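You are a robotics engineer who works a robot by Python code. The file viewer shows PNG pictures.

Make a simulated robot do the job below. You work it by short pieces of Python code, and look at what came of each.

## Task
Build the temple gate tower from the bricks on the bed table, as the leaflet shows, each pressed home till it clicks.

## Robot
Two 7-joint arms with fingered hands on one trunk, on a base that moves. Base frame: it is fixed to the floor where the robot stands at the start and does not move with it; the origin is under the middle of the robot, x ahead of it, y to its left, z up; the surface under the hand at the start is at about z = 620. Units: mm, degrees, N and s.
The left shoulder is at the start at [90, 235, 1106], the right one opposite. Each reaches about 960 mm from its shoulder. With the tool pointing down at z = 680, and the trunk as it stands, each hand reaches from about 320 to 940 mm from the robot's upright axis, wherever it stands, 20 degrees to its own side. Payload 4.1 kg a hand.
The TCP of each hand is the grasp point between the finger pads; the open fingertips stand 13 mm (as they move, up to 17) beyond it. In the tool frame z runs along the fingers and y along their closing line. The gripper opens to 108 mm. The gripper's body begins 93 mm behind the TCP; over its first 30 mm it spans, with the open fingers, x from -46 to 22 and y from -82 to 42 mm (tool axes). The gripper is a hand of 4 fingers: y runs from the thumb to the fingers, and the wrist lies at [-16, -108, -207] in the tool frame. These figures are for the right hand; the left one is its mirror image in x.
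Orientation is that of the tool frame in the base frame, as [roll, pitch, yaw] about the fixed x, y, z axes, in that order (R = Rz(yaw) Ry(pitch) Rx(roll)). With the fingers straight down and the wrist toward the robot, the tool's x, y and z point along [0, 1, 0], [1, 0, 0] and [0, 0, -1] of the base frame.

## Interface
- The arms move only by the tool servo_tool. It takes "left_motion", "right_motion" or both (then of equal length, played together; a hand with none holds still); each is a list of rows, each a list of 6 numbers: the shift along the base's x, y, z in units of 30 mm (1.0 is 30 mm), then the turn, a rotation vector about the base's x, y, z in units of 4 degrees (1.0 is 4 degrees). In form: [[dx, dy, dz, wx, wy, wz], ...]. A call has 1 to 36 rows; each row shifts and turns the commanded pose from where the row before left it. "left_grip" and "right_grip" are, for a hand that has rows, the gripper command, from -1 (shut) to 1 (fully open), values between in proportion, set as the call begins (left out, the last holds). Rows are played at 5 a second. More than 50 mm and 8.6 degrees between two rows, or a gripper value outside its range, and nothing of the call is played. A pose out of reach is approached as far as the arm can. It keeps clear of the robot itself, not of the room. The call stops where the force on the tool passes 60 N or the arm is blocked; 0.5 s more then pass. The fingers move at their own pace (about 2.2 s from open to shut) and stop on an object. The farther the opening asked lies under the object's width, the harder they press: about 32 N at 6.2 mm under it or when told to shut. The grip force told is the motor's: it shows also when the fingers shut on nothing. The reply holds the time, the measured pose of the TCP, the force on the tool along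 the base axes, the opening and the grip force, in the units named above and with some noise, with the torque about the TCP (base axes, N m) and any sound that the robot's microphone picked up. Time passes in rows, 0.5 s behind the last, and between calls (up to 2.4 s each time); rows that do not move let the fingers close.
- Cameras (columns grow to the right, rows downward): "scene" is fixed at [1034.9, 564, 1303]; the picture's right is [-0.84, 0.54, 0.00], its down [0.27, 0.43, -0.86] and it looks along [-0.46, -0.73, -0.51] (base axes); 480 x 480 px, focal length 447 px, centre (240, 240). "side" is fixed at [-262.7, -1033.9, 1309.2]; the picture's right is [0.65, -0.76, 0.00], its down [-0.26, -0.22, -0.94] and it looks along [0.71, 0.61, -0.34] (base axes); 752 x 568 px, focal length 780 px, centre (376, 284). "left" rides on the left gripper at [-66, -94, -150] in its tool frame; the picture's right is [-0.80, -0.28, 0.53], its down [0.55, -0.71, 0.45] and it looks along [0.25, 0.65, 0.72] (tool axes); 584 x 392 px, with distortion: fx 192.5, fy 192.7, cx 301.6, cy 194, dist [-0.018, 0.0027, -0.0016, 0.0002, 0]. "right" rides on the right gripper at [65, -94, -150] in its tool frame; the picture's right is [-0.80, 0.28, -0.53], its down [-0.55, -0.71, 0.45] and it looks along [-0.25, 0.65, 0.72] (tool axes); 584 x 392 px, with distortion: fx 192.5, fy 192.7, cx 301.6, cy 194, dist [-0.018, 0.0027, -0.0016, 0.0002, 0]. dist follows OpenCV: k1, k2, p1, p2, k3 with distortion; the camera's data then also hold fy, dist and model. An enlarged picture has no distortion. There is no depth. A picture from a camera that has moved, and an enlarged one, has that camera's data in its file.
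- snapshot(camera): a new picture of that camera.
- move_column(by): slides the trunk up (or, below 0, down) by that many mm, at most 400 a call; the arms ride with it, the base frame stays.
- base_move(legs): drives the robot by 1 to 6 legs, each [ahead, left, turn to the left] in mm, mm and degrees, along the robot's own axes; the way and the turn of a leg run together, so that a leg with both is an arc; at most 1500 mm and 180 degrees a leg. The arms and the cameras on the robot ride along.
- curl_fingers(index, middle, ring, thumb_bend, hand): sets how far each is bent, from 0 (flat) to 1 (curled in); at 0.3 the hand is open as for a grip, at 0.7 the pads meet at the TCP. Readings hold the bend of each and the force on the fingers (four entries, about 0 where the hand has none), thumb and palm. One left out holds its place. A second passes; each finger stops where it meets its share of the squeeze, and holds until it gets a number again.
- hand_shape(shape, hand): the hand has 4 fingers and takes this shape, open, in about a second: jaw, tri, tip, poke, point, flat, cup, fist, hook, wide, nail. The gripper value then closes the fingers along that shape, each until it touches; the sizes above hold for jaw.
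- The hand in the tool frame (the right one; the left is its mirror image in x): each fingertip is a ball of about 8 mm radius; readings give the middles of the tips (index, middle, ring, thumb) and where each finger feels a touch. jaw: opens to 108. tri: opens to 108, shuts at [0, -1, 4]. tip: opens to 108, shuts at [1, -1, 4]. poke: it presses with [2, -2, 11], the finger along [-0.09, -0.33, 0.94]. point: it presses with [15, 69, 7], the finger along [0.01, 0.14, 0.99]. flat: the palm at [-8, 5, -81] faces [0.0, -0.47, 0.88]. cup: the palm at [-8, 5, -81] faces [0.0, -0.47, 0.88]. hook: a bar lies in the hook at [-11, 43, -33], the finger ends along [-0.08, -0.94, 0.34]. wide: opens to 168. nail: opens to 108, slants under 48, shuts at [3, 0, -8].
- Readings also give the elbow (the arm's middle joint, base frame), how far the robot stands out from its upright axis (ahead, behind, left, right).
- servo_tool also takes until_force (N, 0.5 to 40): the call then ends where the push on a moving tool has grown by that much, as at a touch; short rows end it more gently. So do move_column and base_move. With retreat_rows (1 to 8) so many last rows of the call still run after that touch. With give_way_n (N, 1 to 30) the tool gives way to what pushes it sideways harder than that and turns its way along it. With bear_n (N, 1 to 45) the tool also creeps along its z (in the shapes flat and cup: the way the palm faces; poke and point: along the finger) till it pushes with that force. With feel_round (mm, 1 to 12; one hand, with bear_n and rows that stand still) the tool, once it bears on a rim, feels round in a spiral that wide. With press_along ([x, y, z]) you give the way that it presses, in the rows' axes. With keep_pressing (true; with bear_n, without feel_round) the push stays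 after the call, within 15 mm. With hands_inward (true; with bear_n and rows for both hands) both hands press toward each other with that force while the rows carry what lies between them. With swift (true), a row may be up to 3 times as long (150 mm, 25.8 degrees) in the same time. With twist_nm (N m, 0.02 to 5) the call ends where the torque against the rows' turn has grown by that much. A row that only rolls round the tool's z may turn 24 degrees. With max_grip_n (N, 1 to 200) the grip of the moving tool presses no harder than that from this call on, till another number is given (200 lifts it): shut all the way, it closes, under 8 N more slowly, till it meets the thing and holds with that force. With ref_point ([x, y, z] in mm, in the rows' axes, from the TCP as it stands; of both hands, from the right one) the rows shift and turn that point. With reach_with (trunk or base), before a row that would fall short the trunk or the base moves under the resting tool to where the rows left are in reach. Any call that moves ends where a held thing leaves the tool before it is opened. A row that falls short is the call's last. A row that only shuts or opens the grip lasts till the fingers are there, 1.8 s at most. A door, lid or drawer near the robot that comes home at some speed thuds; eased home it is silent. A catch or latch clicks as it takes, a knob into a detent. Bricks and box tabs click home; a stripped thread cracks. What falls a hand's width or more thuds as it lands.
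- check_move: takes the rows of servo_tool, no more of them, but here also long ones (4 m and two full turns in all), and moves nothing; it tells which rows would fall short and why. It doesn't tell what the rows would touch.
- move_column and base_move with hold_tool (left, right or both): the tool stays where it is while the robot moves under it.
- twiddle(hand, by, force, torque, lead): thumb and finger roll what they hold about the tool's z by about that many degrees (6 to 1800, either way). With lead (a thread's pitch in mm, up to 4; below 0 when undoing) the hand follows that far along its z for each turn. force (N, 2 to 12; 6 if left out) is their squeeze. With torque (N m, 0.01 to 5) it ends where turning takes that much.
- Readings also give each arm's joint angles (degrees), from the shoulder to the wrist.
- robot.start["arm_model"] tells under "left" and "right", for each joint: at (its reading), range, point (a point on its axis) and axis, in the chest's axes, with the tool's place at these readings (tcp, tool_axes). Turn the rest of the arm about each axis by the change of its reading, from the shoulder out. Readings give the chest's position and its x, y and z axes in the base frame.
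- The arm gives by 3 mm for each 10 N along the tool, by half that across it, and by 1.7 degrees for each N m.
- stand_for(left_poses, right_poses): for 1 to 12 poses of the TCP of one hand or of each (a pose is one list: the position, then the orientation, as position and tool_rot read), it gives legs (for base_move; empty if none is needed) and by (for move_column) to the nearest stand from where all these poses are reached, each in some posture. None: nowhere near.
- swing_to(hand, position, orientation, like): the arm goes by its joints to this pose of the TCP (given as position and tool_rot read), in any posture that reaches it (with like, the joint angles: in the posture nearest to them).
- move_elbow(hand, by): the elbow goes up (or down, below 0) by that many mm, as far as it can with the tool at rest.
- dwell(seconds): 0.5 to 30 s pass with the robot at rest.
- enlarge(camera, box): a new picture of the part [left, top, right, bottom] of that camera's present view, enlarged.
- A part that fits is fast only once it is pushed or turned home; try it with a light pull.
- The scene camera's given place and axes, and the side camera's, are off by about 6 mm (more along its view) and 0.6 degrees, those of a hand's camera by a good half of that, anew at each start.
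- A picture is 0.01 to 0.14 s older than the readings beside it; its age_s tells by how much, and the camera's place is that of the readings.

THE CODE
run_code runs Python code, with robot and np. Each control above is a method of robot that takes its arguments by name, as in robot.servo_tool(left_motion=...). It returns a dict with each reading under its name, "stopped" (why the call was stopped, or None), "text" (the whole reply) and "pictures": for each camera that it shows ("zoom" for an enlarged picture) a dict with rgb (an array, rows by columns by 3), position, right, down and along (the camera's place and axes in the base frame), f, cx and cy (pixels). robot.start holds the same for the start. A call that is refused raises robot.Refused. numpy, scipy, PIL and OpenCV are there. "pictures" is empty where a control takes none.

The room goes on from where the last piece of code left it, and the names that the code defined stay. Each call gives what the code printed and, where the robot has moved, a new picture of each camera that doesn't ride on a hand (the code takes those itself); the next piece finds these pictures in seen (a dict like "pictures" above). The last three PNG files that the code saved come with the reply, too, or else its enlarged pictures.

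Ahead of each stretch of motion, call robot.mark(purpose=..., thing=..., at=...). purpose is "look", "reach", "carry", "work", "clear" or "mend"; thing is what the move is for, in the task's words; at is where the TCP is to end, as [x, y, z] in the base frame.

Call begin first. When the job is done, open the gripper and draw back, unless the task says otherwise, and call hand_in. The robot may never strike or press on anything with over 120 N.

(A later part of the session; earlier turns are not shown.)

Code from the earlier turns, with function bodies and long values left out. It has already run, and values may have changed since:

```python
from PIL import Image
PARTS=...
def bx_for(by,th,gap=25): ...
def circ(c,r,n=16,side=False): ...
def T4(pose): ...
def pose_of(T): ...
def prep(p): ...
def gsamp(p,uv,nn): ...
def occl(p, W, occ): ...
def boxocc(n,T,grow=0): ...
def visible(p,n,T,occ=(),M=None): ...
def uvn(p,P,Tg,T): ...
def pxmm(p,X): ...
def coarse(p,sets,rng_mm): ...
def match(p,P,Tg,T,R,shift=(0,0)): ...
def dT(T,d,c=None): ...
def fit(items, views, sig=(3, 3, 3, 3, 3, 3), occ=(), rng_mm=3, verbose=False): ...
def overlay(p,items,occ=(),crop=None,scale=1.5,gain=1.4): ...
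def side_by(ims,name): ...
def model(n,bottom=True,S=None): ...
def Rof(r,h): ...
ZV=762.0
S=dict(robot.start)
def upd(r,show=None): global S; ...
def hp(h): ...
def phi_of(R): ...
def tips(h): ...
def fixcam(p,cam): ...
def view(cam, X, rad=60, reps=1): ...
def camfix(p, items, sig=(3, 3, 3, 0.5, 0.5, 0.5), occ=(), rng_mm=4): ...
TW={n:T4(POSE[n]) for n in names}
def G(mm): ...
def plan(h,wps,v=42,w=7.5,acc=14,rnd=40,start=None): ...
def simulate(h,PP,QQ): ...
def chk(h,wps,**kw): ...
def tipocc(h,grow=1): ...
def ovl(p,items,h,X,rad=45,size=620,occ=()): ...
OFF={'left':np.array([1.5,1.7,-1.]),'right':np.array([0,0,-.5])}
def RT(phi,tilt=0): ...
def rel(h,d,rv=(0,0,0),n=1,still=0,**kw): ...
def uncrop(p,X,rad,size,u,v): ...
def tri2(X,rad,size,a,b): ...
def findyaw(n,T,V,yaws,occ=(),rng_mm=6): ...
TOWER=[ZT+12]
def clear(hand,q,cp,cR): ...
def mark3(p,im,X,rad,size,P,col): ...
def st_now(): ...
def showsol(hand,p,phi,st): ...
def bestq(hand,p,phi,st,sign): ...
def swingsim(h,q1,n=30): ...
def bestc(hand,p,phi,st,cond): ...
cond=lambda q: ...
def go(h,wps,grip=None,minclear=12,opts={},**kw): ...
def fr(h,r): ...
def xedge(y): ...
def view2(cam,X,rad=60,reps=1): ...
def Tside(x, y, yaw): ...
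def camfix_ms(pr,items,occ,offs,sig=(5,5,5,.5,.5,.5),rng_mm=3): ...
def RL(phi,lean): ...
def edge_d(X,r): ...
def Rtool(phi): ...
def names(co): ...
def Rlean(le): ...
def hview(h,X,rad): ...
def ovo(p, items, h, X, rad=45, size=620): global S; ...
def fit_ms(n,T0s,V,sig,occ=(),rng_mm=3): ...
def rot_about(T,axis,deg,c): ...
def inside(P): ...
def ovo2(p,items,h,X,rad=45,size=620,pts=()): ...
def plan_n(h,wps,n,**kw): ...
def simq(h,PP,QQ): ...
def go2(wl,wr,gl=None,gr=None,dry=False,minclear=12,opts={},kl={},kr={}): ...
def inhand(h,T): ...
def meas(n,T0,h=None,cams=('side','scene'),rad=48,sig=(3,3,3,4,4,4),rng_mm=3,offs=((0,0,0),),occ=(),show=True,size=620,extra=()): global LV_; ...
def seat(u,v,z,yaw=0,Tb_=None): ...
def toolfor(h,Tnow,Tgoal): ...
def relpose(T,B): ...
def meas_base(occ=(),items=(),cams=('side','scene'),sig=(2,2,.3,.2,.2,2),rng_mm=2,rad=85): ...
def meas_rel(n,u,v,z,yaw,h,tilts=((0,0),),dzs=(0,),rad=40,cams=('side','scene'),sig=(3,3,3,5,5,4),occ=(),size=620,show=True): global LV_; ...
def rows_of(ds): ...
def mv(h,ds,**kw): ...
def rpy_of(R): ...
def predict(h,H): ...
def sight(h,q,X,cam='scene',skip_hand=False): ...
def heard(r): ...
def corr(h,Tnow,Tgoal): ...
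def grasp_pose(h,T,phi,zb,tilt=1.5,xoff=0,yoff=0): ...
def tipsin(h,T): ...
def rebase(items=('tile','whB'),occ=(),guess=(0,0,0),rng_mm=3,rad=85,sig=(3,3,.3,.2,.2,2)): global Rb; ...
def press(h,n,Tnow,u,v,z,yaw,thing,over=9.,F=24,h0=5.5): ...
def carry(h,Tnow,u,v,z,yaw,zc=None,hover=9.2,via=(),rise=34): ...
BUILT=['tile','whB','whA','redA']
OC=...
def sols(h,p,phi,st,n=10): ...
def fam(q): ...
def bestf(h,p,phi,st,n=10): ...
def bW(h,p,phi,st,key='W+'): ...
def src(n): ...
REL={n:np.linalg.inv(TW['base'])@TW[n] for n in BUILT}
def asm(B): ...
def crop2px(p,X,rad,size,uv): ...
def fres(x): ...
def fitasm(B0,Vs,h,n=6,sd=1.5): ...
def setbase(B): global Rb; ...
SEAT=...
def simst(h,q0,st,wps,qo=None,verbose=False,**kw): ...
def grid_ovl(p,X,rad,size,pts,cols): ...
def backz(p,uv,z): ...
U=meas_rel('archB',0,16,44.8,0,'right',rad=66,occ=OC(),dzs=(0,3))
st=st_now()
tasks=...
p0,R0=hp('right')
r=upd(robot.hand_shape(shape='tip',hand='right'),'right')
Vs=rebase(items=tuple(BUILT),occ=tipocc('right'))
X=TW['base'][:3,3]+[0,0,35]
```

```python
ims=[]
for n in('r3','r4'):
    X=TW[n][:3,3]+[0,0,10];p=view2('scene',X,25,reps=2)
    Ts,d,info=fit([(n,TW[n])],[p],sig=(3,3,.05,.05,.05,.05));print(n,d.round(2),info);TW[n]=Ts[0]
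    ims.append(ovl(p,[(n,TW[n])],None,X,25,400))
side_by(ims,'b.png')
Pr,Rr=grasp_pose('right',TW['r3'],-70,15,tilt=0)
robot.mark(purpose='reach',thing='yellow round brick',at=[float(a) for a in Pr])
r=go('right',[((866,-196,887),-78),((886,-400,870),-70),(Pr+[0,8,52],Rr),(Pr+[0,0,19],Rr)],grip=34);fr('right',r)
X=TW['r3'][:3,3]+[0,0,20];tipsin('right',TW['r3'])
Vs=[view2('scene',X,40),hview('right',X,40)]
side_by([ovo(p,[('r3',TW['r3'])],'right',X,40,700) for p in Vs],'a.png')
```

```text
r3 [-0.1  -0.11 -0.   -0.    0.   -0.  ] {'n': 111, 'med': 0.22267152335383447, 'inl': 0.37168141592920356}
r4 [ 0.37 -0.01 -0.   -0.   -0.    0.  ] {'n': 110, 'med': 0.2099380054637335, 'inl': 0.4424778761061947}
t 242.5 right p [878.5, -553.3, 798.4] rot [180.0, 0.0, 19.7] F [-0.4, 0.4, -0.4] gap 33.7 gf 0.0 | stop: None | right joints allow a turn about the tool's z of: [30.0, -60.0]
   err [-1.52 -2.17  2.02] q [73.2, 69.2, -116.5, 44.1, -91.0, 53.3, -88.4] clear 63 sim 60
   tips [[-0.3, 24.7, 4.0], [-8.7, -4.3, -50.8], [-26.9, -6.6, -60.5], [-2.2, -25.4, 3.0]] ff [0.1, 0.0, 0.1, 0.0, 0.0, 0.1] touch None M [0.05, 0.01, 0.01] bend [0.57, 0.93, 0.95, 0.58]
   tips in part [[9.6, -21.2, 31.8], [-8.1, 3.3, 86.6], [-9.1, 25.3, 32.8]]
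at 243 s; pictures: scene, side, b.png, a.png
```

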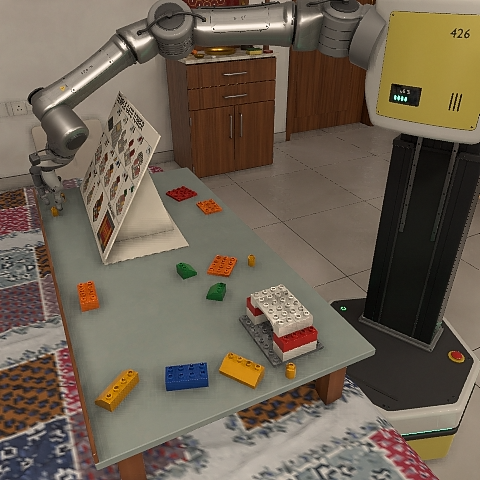

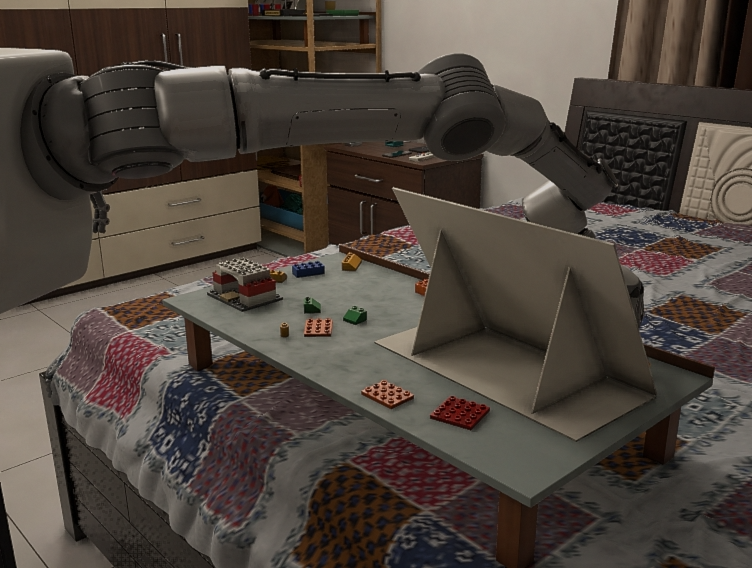

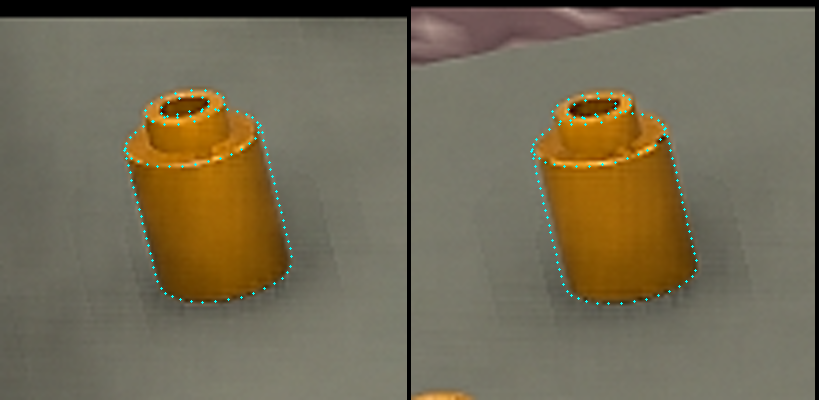

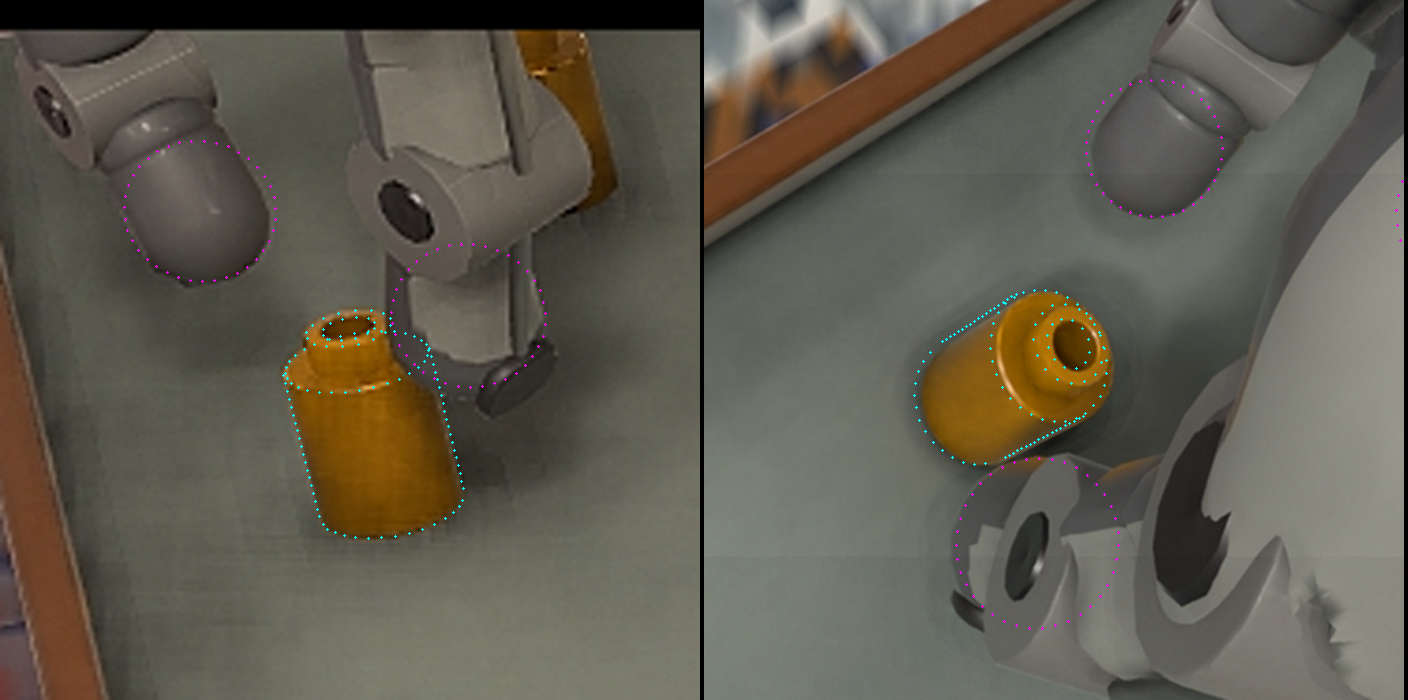

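```python
r=mv('right',[(-1.2,-2.0,-6),(0,0,-7),(0,0,-4.3)],right_grip=G(27),until_force=5);fr('right',r);tipsin('right',TW['r3'])
X=TW['r3'][:3,3]+[0,0,14]
Vs=[view2('scene',X,36),hview('right',X,36)]
side_by([ovo(p,[('r3',TW['r3'])],'right',X,36,700) for p in Vs],'a.png')
p=robot.snapshot(camera='right')['pictures']['right'];Image.fromarray(p['rgb']).resize((1168,784),Image.LANCZOS).save('b.png')
```

```text
t 243.7 right p [876.7, -556.1, 783.0] rot [180.0, 0.0, 19.8] F [0.9, 0.1, -0.3] gap 25.4 gf 0.0 | stop: None | right joints allow a turn about the tool's z of: [30.0, -50.0]
   tips [[0.3, 20.2, 5.2], [-8.5, -4.0, -51.1], [-27.0, -7.8, -58.8], [-1.7, -22.1, 3.2]] ff [0.0, 0.1, 0.0, 0.0, 0.1, 0.0] touch None M [-0.01, 0.05, 0.0] bend [0.6, 0.93, 0.95, 0.6]
   tips in part [[6.8, -19.5, 15.2], [-9.6, 0.3, 71.5], [-9.4, 19.6, 17.2]]
at 244 s; pictures: scene, side, a.png, b.png
```

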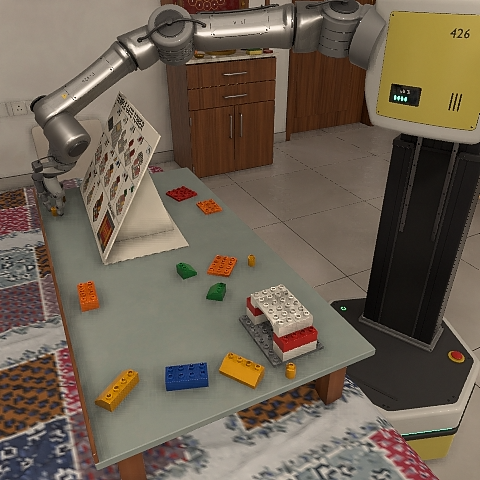

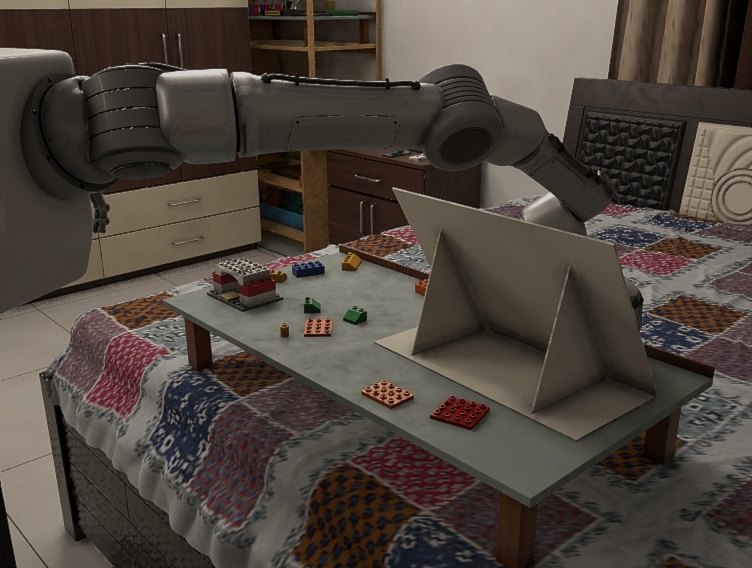

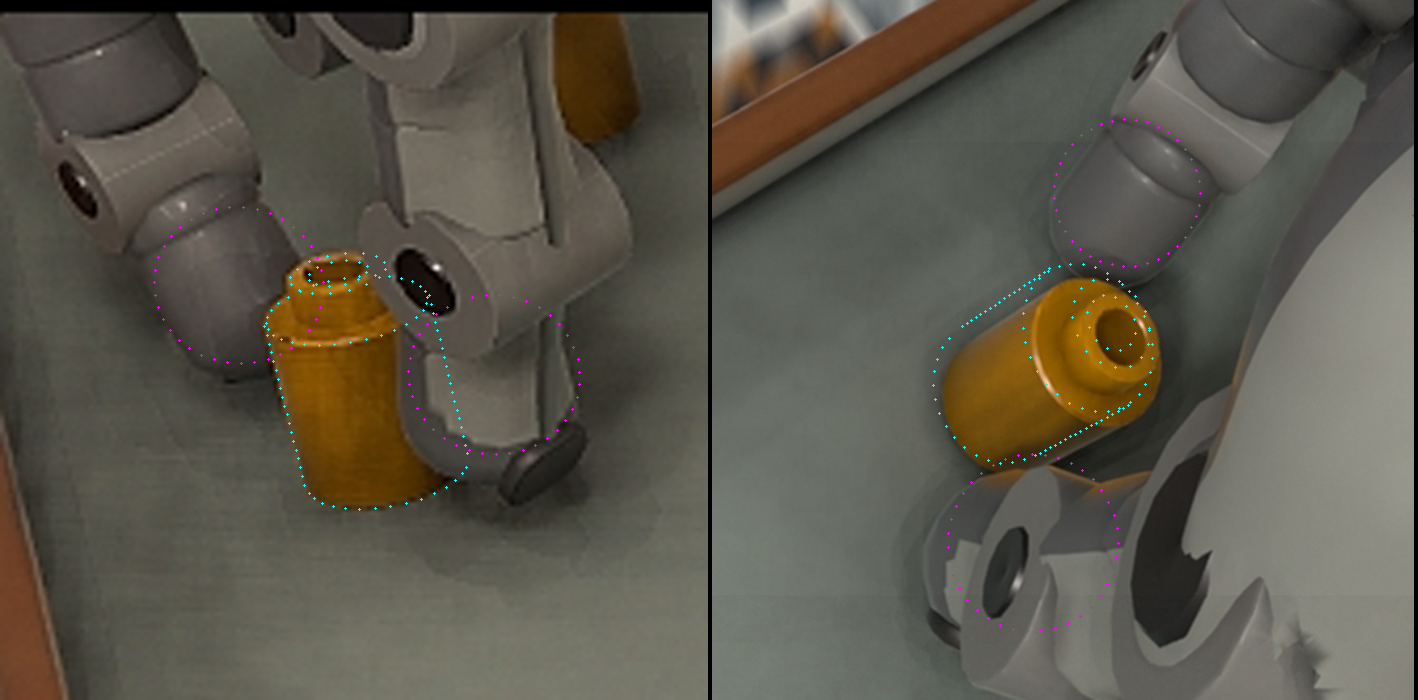

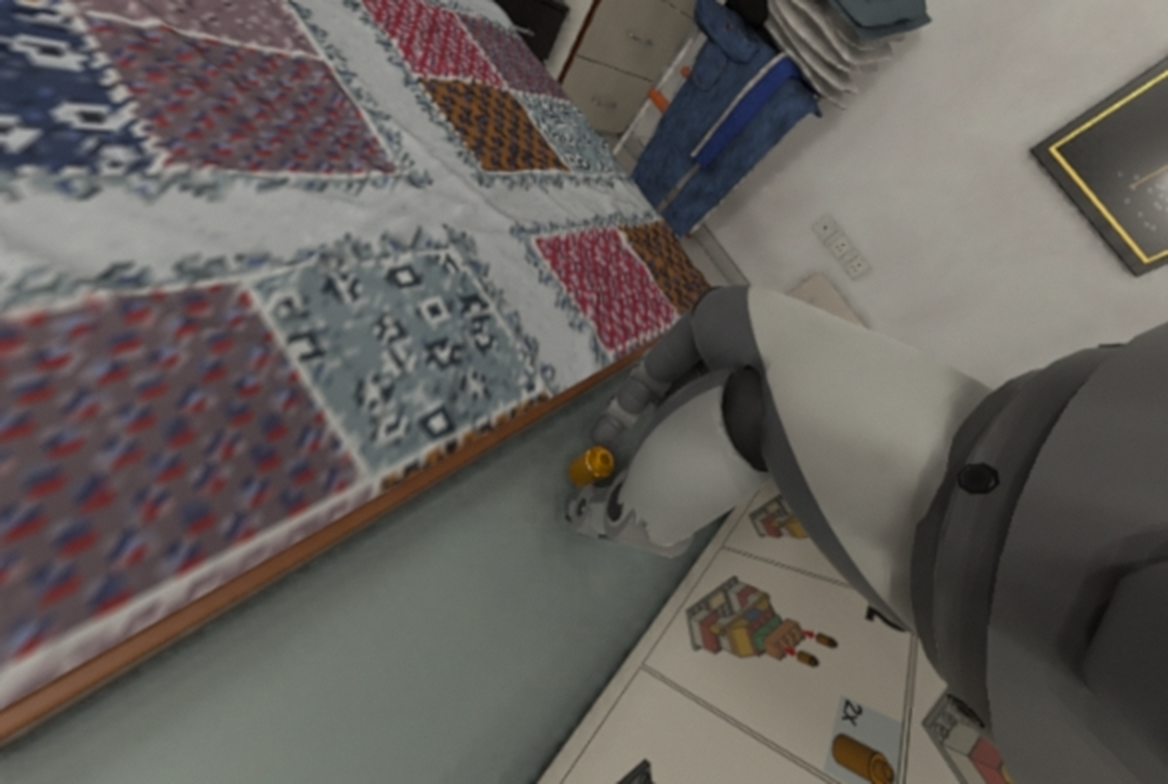

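```python
r=mv('right',[(0.3,0,0.3)],right_grip=G(8),max_grip_n=7);fr('right',r);tipsin('right',TW['r3'])
Vs=[view2('scene',X,36),hview('right',X,36)]
side_by([ovo(p,[('r3',TW['r3'])],'right',X,36,700) for p in Vs],'a.png')
```

```text
t 244.8 right p [876.7, -556.3, 783.3] rot [180.0, 0.0, 19.7] F [-0.5, 0.1, -0.8] gap 11.3 gf 6.9 | stop: None | right joints allow a turn about the tool's z of: [30.0, -50.0]
   tips [[2.0, 10.7, 4.1], [-8.8, -4.2, -52.7], [-27.0, -8.1, -61.9], [-0.5, -17.0, 2.7]] ff [4.8, 0.0, 0.0, 0.0, 4.8, 0.0] touch [[0.5, 4.9, 4.0], None, None, [0.5, -10.3, 3.9]] M [0.02, 0.01, -0.01] bend [0.67, 0.94, 0.96, 0.64]
   tips in part [[5.2, -10.2, 16.6], [-10.0, 0.2, 73.4], [-6.5, 15.0, 18.0]]
at 245 s; pictures: scene, side, a.png
```

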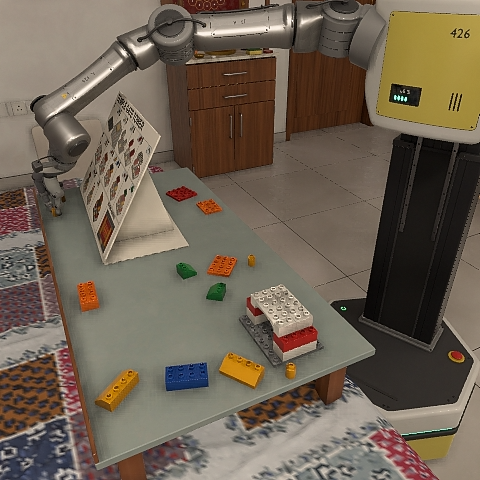

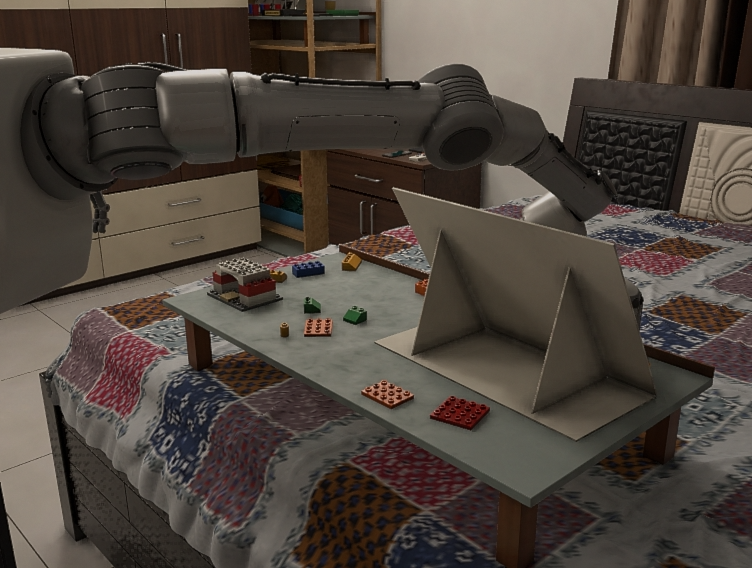

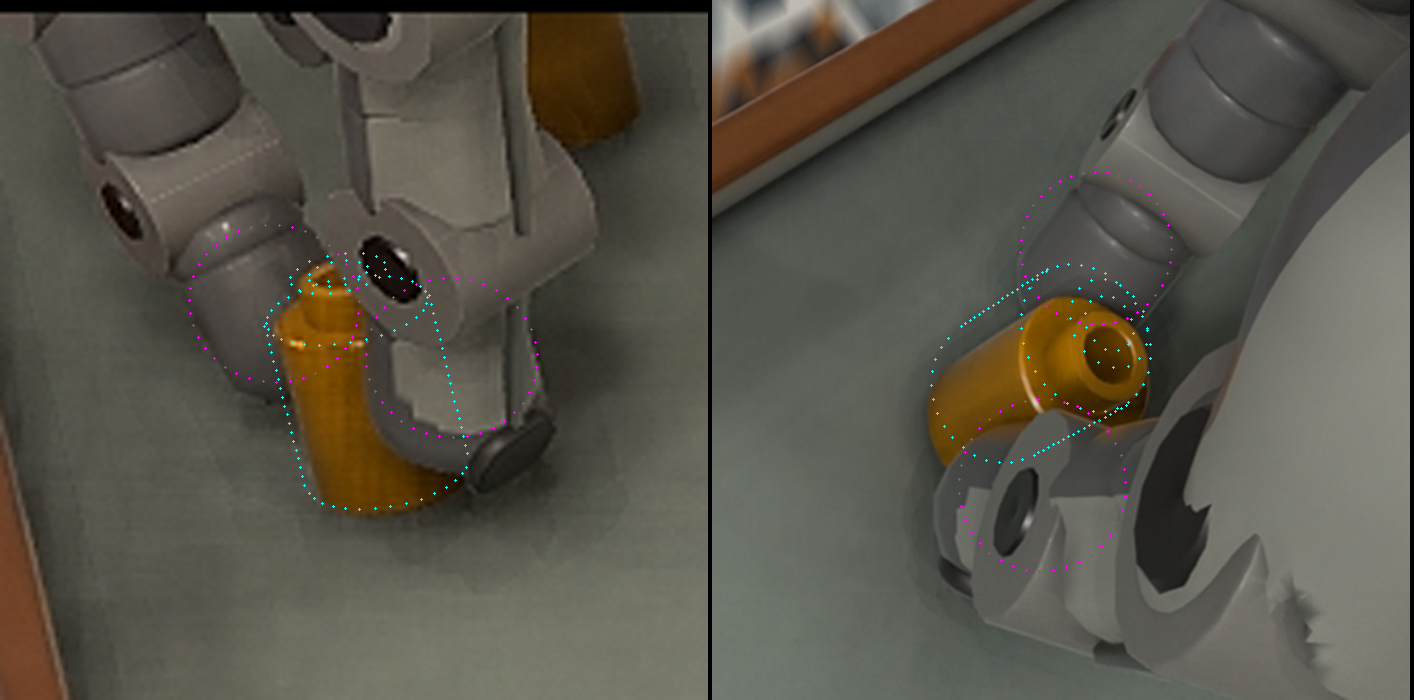

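```python
def round_goal(h,Hloc,u,v,z,phi):
    R=Rtool(phi);return seat(u,v,z)[:3,3]-R@Hloc-OFF[h],R
Hloc=np.array([.5,-2.7,18.8]);p0,R0=hp('right')
Pg,Rg=round_goal('right',Hloc,60.5,24,44.8+10,3)
wps=[(p0+[0,2,40],None),((886,-400,870),None),((866,-196,887),-50),(np.r_[Pg[:2]+[8,-22],886],Rg),(np.r_[Pg[:2],Pg[2]+24],Rg),(Pg,Rg)]
robot.mark(purpose='carry',thing='yellow round brick',at=[float(a) for a in Pg])
r=go('right',wps,acc=11);fr('right',r)
U=meas_rel('r3',60.5,24,44.8+10,0,'right',rad=32,occ=OC(),dzs=(0,-3,3),sig=(3,3,3,8,8,.05))
```

```text
t 251.0 right p [649.0, 176.3, 835.9] rot [180.0, 0.0, 93.0] F [-0.3, -0.3, 0.0] gap 9.9 gf 6.7 | stop: None | right joints allow a turn about the tool's z of: [100.0, -50.0]
   err [-1.29 -0.46  0.35] q [100.2, 19.9, -108.9, 80.7, -113.4, 63.8, -69.5] clear 137 sim 48
   tips [[1.6, 11.0, 3.5], [-8.8, -2.9, -63.1], [-27.7, -5.4, -71.2], [0.7, -15.7, 2.9]] ff [6.6, 0.0, 0.0, 0.0, 6.6, 0.0] touch [[1.3, 6.3, 4.1], None, None, [-0.1, -9.3, 2.4]] M [-0.04, 0.0, 0.02] bend [0.67, 1.0, 1.0, 0.65]
   r3 off seat (u,v,z,rx,ry,rz) [ 1.74 -2.86 -1.16 -0.37 -1.54  0.  ] inl 0.78 n 101
at 251 s; pictures: scene, side, a.png
```

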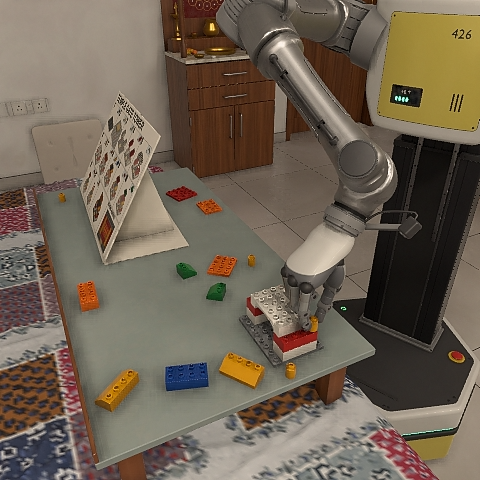

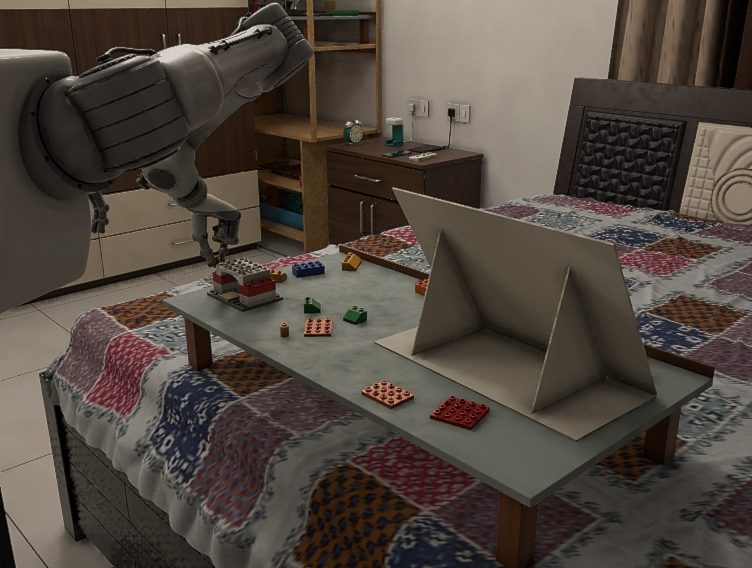

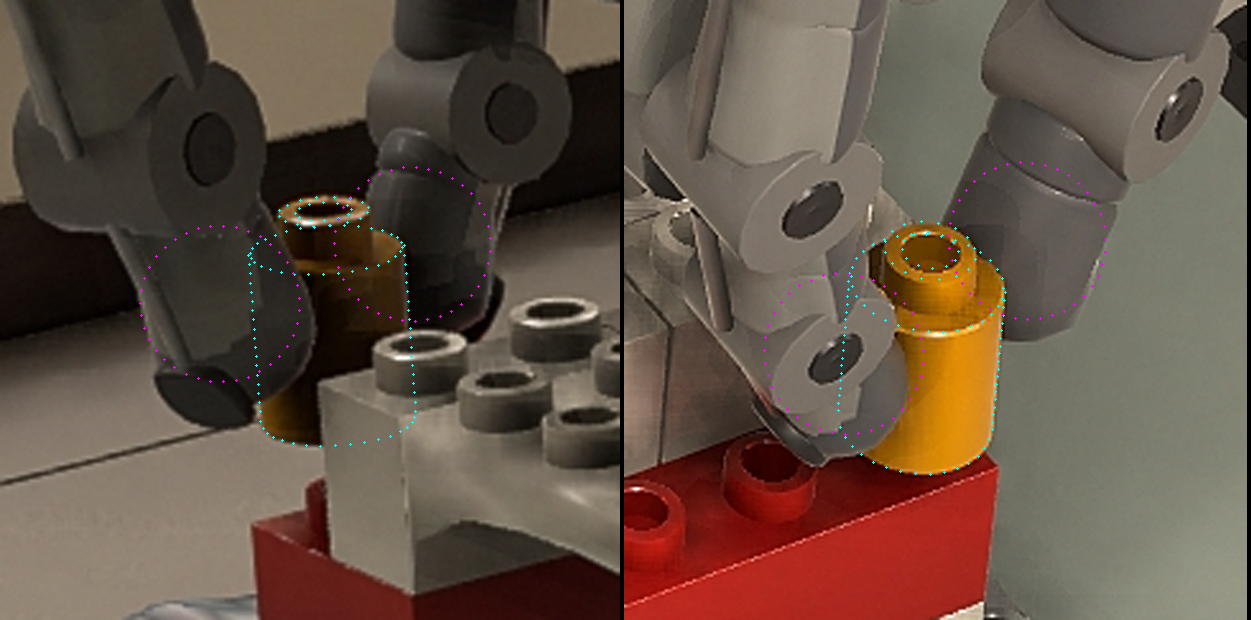

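```python
r=press('right','r3',U,56.2,24,44.8,0,'yellow round brick',over=4.5,F=9,h0=6.5)
U=meas_rel('r3',56,24,44.8,0,'right',rad=32,occ=OC(),dzs=(0,2,3.5),sig=(3,3,3,8,8,.05))
```

```text
t 252.4 right p [644.9, 170.8, 826.2] rot [-179.8, 1.4, 93.0] F [-0.9, -1.1, 8.2] gap 10.5 gf 7.0 | stop: None | right joints allow a turn about the tool's z of: [100.0, -50.0]
   tips [[1.6, 11.0, 3.5], [-8.8, -2.9, -63.1], [-27.7, -5.4, -71.2], [0.7, -15.7, 2.9]] ff [9.6, 0.1, 0.1, 0.1, 7.4, 0.1] touch [[1.3, 7.8, 7.1], None, None, [-0.3, -10.0, 3.5]] M [0.01, 0.01, -0.02] bend [0.67, 1.0, 1.0, 0.65]
   []
   r3 off seat (u,v,z,rx,ry,rz) [ 0.41 -0.18  0.53 -0.1   0.52 -0.  ] inl 0.70 n 87
at 252 s; pictures: scene, side, a.png
```

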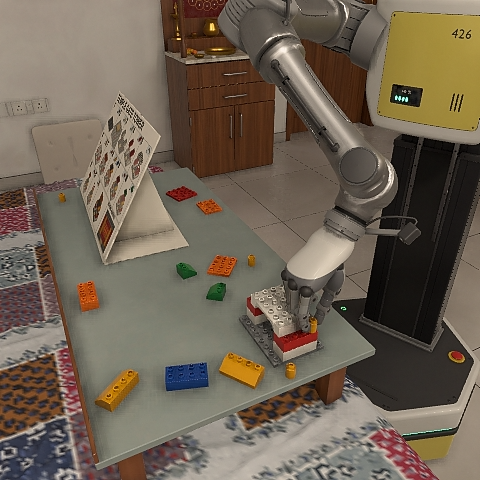

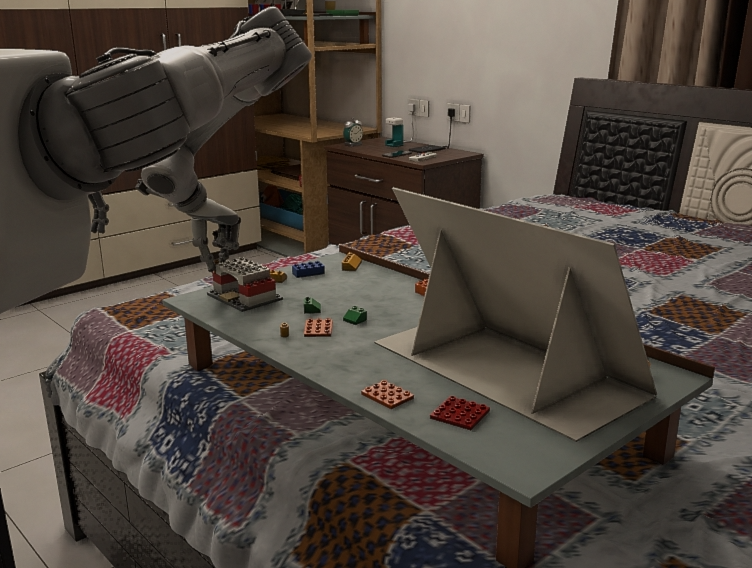

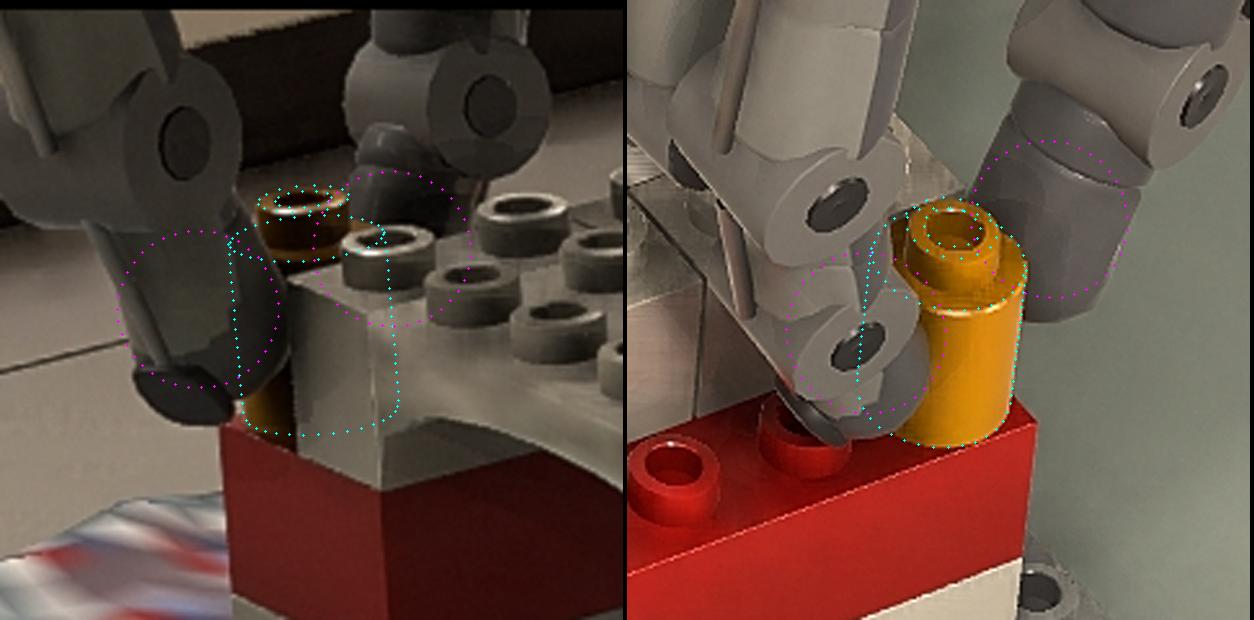

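```python
r=mv('right',[(0,0,-1.5),(0,0,-1.5),(0,0,-1)],until_force=10);fr('right',r);print(heard(r))
U=meas_rel('r3',56,24,44.8,0,'right',rad=32,occ=OC(),dzs=(0,1),sig=(3,3,3,8,8,.05))
```

```text
t 253.5 right p [646.3, 171.2, 824.7] rot [-179.9, 1.4, 93.5] F [0.6, -1.8, 18.7] gap 11.0 gf 7.2 | stop: None | right joints allow a turn about the tool's z of: [100.0, -50.0]
   tips [[1.4, 10.2, 3.7], [-8.8, -2.9, -63.1], [-27.7, -5.4, -71.2], [-0.1, -16.7, 3.8]] ff [18.2, 0.0, 0.0, 0.1, 8.5, 0.0] touch [[1.0, 8.9, 9.5], None, None, [-0.1, -11.0, 2.6]] M [0.02, -0.15, 0.03] bend [0.68, 1.0, 1.0, 0.64]
[]
   r3 off seat (u,v,z,rx,ry,rz) [ 0.34 -0.15  0.38 -0.22  0.11 -0.  ] inl 0.71 n 81
at 254 s; pictures: scene, side, a.png
```

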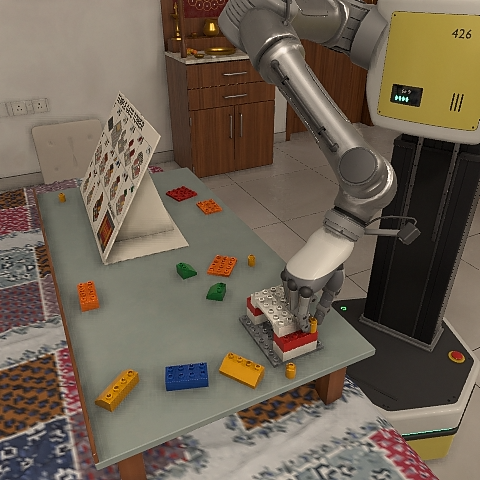

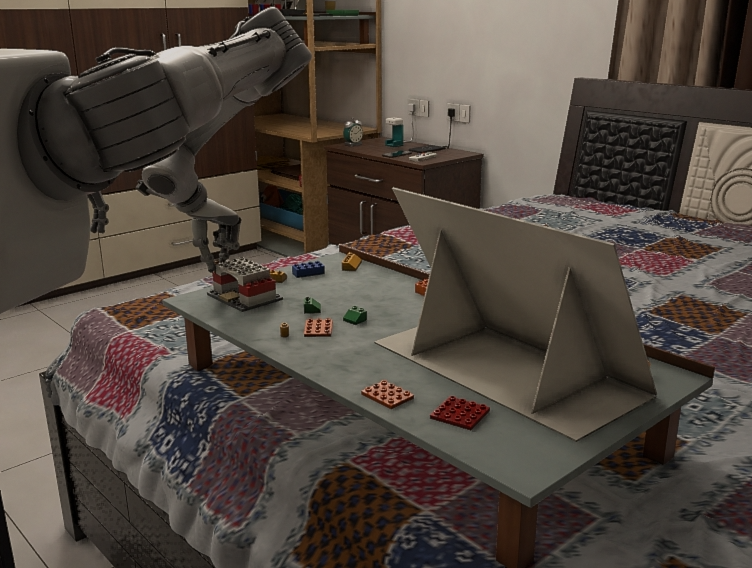

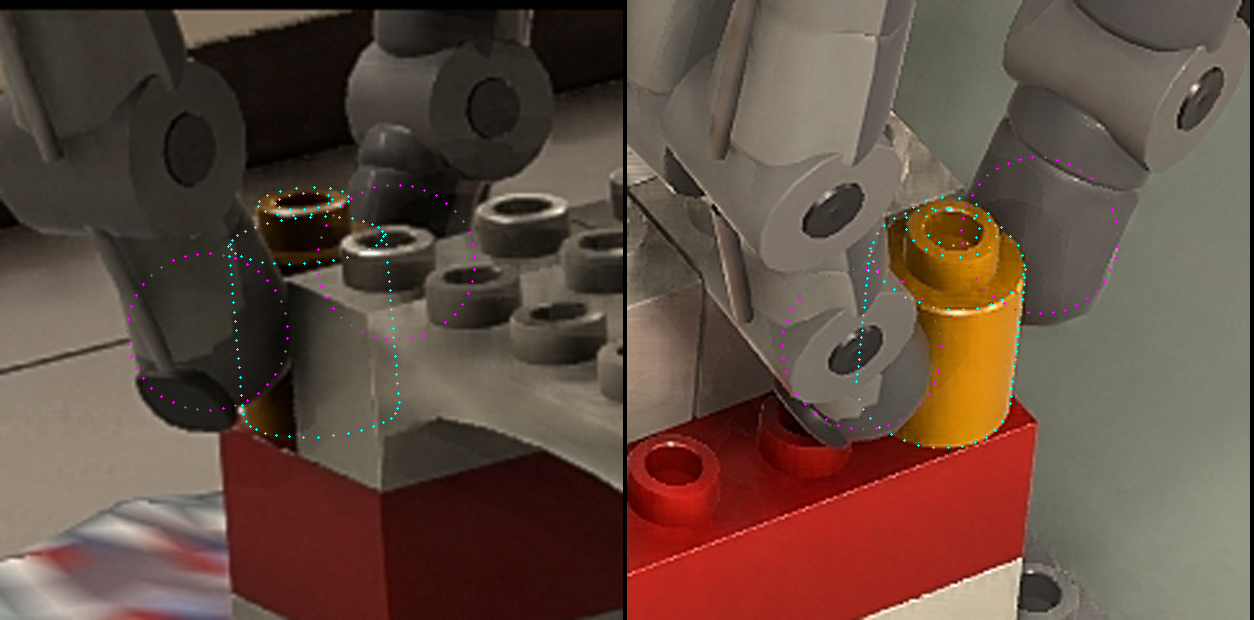

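```python
r=mv('right',[(0,0,4),(0,0,3)]);print(S['right_ft_force'])
r=mv('right',[(0,0,0),(0,0,2),(0,0,9),(0,0,10)],right_grip=G(20),max_grip_n=200);fr('right',r)
U=meas_rel('r3',56,24,44.8,0,'right',rad=36,occ=OC(),dzs=(0,2,3.3),sig=(3,3,3,8,8,.05))
tipsin('right',seat(56,24,44.8))
```

```text
t 254.2 right p [644.8, 171.5, 826.2] rot [-179.6, 1.6, 93.3] F [-0.8, -1.1, 2.2] gap 10.7 gf 7.3 | stop: None | right joints allow a turn about the tool's z of: [100.0, -50.0]
[-0.8, -1.1, 2.2]
t 256.3 right p [643.9, 170.1, 845.7] rot [-179.3, 1.5, 93.2] F [0.3, 0.4, -0.2] gap 20.3 gf 0.0 | stop: None | right joints allow a turn about the tool's z of: [100.0, -50.0]
   tips [[0.3, 17.4, 4.8], [-9.9, -4.2, -53.5], [-27.0, -7.6, -60.6], [-1.7, -19.6, 2.8]] ff [0.0, 0.0, 0.1, 0.0, 0.0, 0.0] touch None M [0.0, -0.02, 0.01] bend [0.62, 0.95, 0.96, 0.63]
   r3 off seat (u,v,z,rx,ry,rz) [-0.02  0.18  0.2   0.52  1.33  0.01] inl 0.61 n 164
   tips in part [[1.5, -16.7, 33.2], [-10.7, 2.4, 92.0], [-6.8, 19.4, 35.7]]
at 256 s; pictures: scene, side, a.png
```

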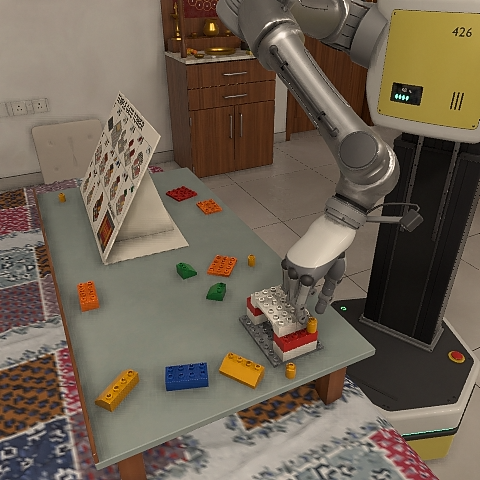

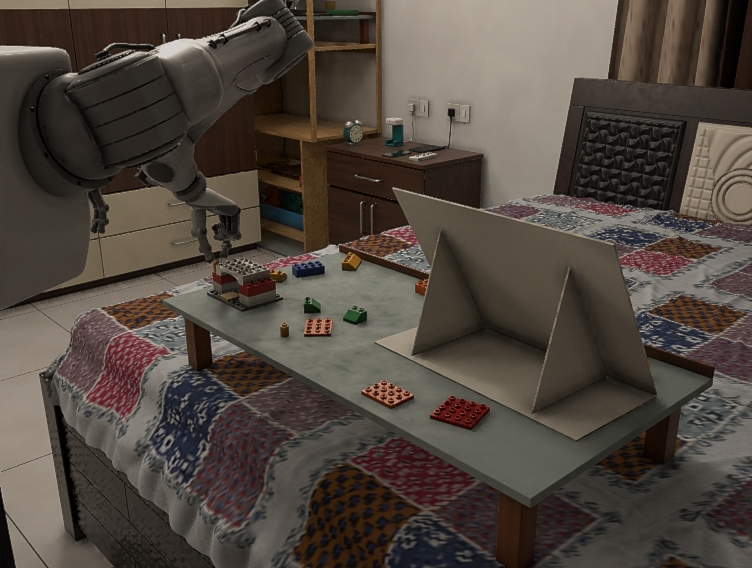

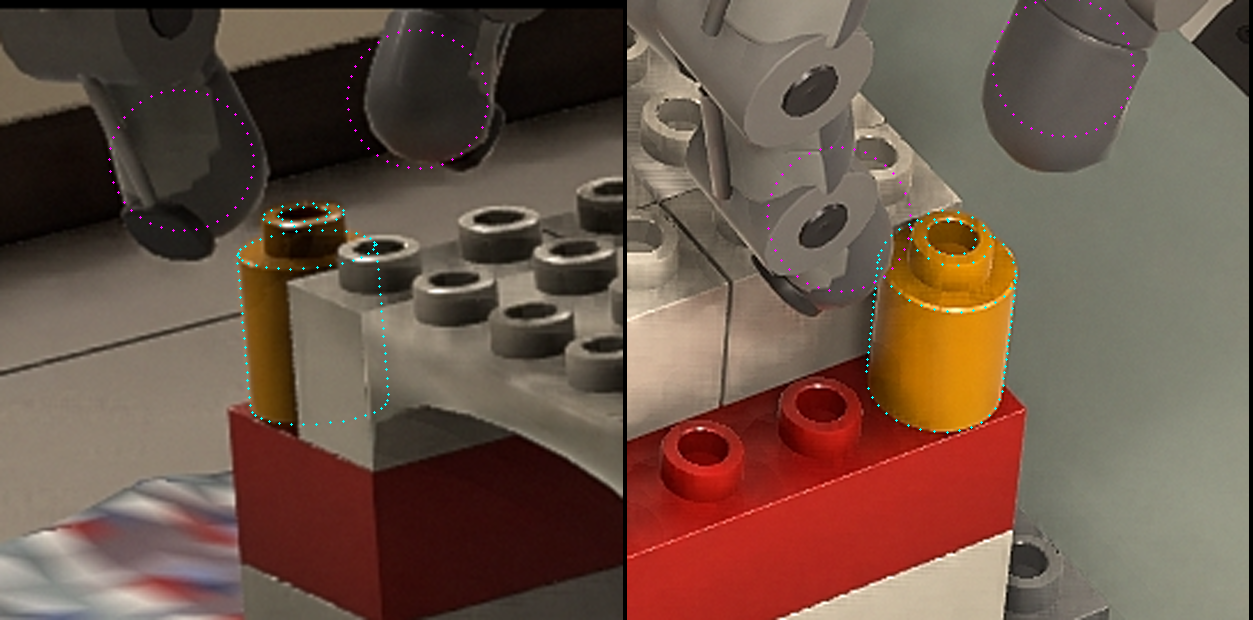

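```python
robot.mark(purpose='work',thing='yellow round brick',at=[float(a) for a in hp('right')[0]+[-1.5,0,-3]])
r=mv('right',[(-.8,0,.5),(-.8,0,0),(0,0,0),(0,0,-2.5),(0,0,-2.5),(0,0,-2),(0,0,-2)],right_grip=G(1),until_force=12);fr('right',r);print(heard(r))
U=meas_rel('r3',56,24,44.8,0,'right',rad=36,occ=OC(),dzs=(0,),sig=(3,3,3,8,8,.05))
```

```text
t 258.8 right p [642.5, 171.9, 842.6] rot [-179.5, 1.5, 93.2] F [-0.8, -1.7, 12.1] gap 0.0 gf 31.9 | stop: None | right joints allow a turn about the tool's z of: [100.0, -50.0] heard: click
   tips [[1.8, 6.4, 5.1], [-8.4, -3.4, -62.0], [-27.1, -4.3, -70.6], [2.5, -2.9, 1.3]] ff [0.0, 0.0, 0.0, 0.1, 0.0, 0.1] touch None M [-0.02, -0.01, 0.02] bend [0.69, 1.0, 1.0, 0.71]
['heard: click']
   r3 off seat (u,v,z,rx,ry,rz) [ 0.31  0.06  0.32  0.08 -0.6  -0.  ] inl 0.60 n 113
at 259 s; pictures: scene, side, a.png
```

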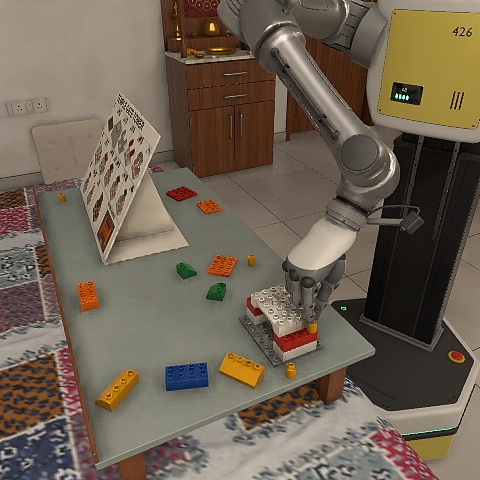

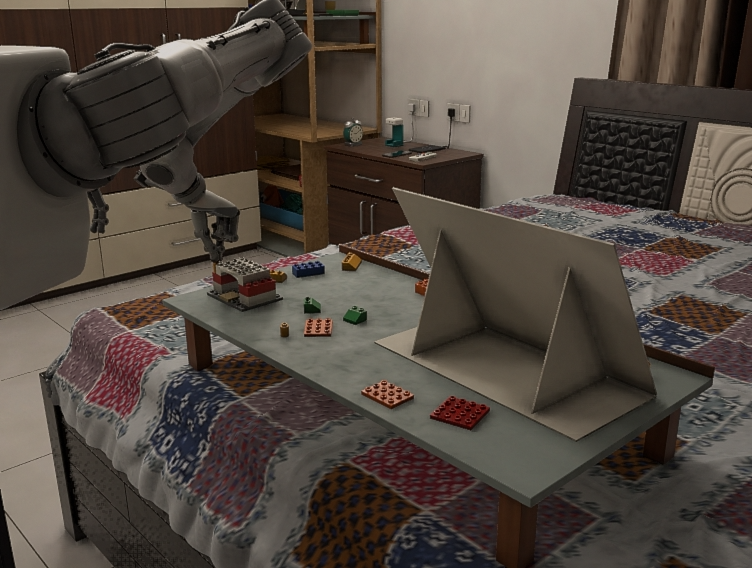

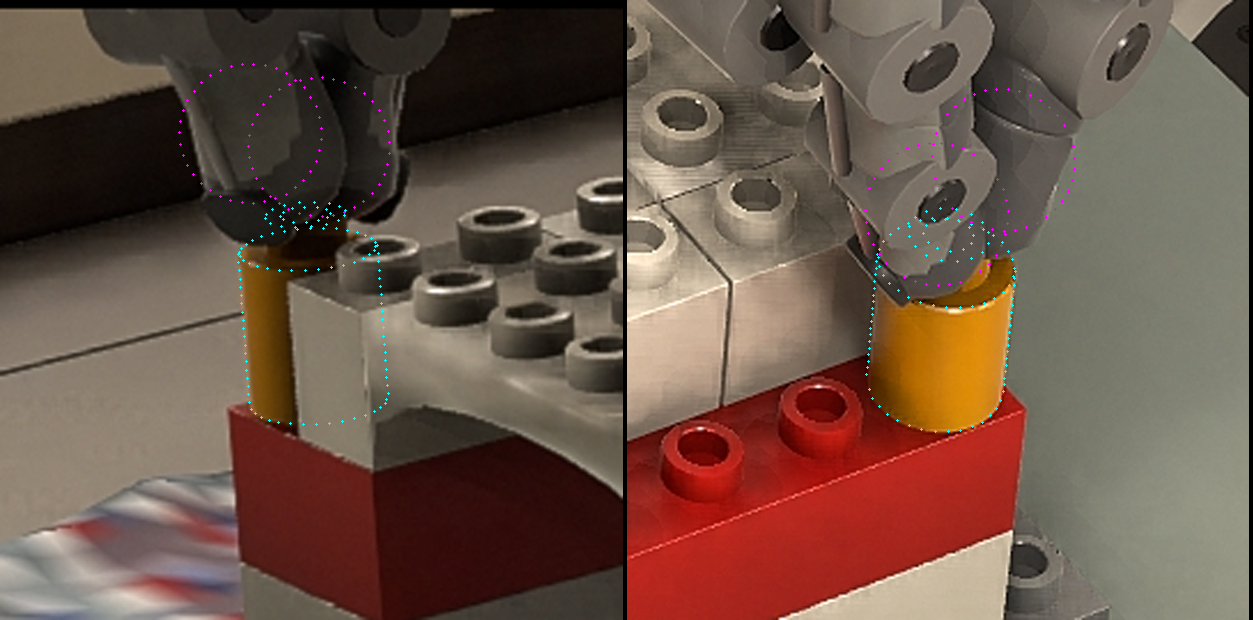

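```python
def done(n,u,v,z,yaw=0):
    SEAT[n]=(u,v,z,yaw);REL[n]=T4(SEAT[n]);BUILT.append(n);setbase(TW['base']);TOWER[0]=max(TOWER[0],ZV+z+PARTS[n][2]+4.2)
done('r3',56,24,44.8)
p0,R0=hp('right')
Pr,Rr=grasp_pose('right',TW['r4'],-76,15,tilt=0)
robot.mark(purpose='clear',thing='yellow round brick',at=[float(a) for a in p0+[0,0,8]])
r=mv('right',[(0,0,8)])
p0,R0=hp('right')
robot.mark(purpose='reach',thing='second yellow round brick',at=[float(a) for a in Pr])
r=go('right',[(p0+[4,-8,34],None),((866,-196,887),-55),((886,-400,870),-74),(Pr+[8,22,56],Rr),(Pr+[0,0,19],Rr)],grip=30);fr('right',r)
X=TW['r4'][:3,3]+[0,0,20];tipsin('right',TW['r4'])
Vs=[view2('scene',X,40),hview('right',X,40)]
side_by([ovo(p,[('r4',TW['r4'])],'right',X,40,700) for p in Vs],'a.png')
Vs=rebase(items=tuple(BUILT));setbase(TW['base'])
X=TW['base'][:3,3]+[0,0,35]
side_by([ovl(p,asm(TW['base']),None,X,90,700) for p in Vs],'b.png')
```

```text
t 259.5 right p [642.1, 171.1, 845.7] rot [-179.2, 1.5, 93.3] F [0.2, 0.9, 0.0] gap 0.0 gf 32.1 | stop: None | right joints allow a turn about the tool's z of: [100.0, -50.0]
t 265.6 right p [840.4, -629.2, 799.6] rot [179.9, 0.2, 14.2] F [-0.3, 0.0, 1.4] gap 29.2 gf 0.0 | stop: None | right joints allow a turn about the tool's z of: [30.0, -50.0]
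   err [-0.02 -0.38  0.82] q [69.3, 75.3, -115.2, 44.3, -89.4, 51.9, -89.6] clear 51 sim 52
   tips [[0.3, 23.0, 4.9], [-9.0, -3.8, -50.9], [-26.9, -8.2, -60.4], [-1.1, -24.0, 2.5]] ff [0.0, 0.0, 0.1, 0.0, 0.1, 0.0] touch None M [-0.02, 0.0, 0.03] bend [0.58, 0.93, 0.95, 0.59]
   tips in part [[5.9, -21.9, 32.1], [-9.5, 2.0, 87.9], [-6.9, 23.4, 34.4]]
   base [663.07 114.74 762.07  83.21] d [-0.13  0.17  0.02  0.03  0.04  0.06] inl 0.69 n 4735
at 266 s; pictures: scene, side, a.png, b.png
```

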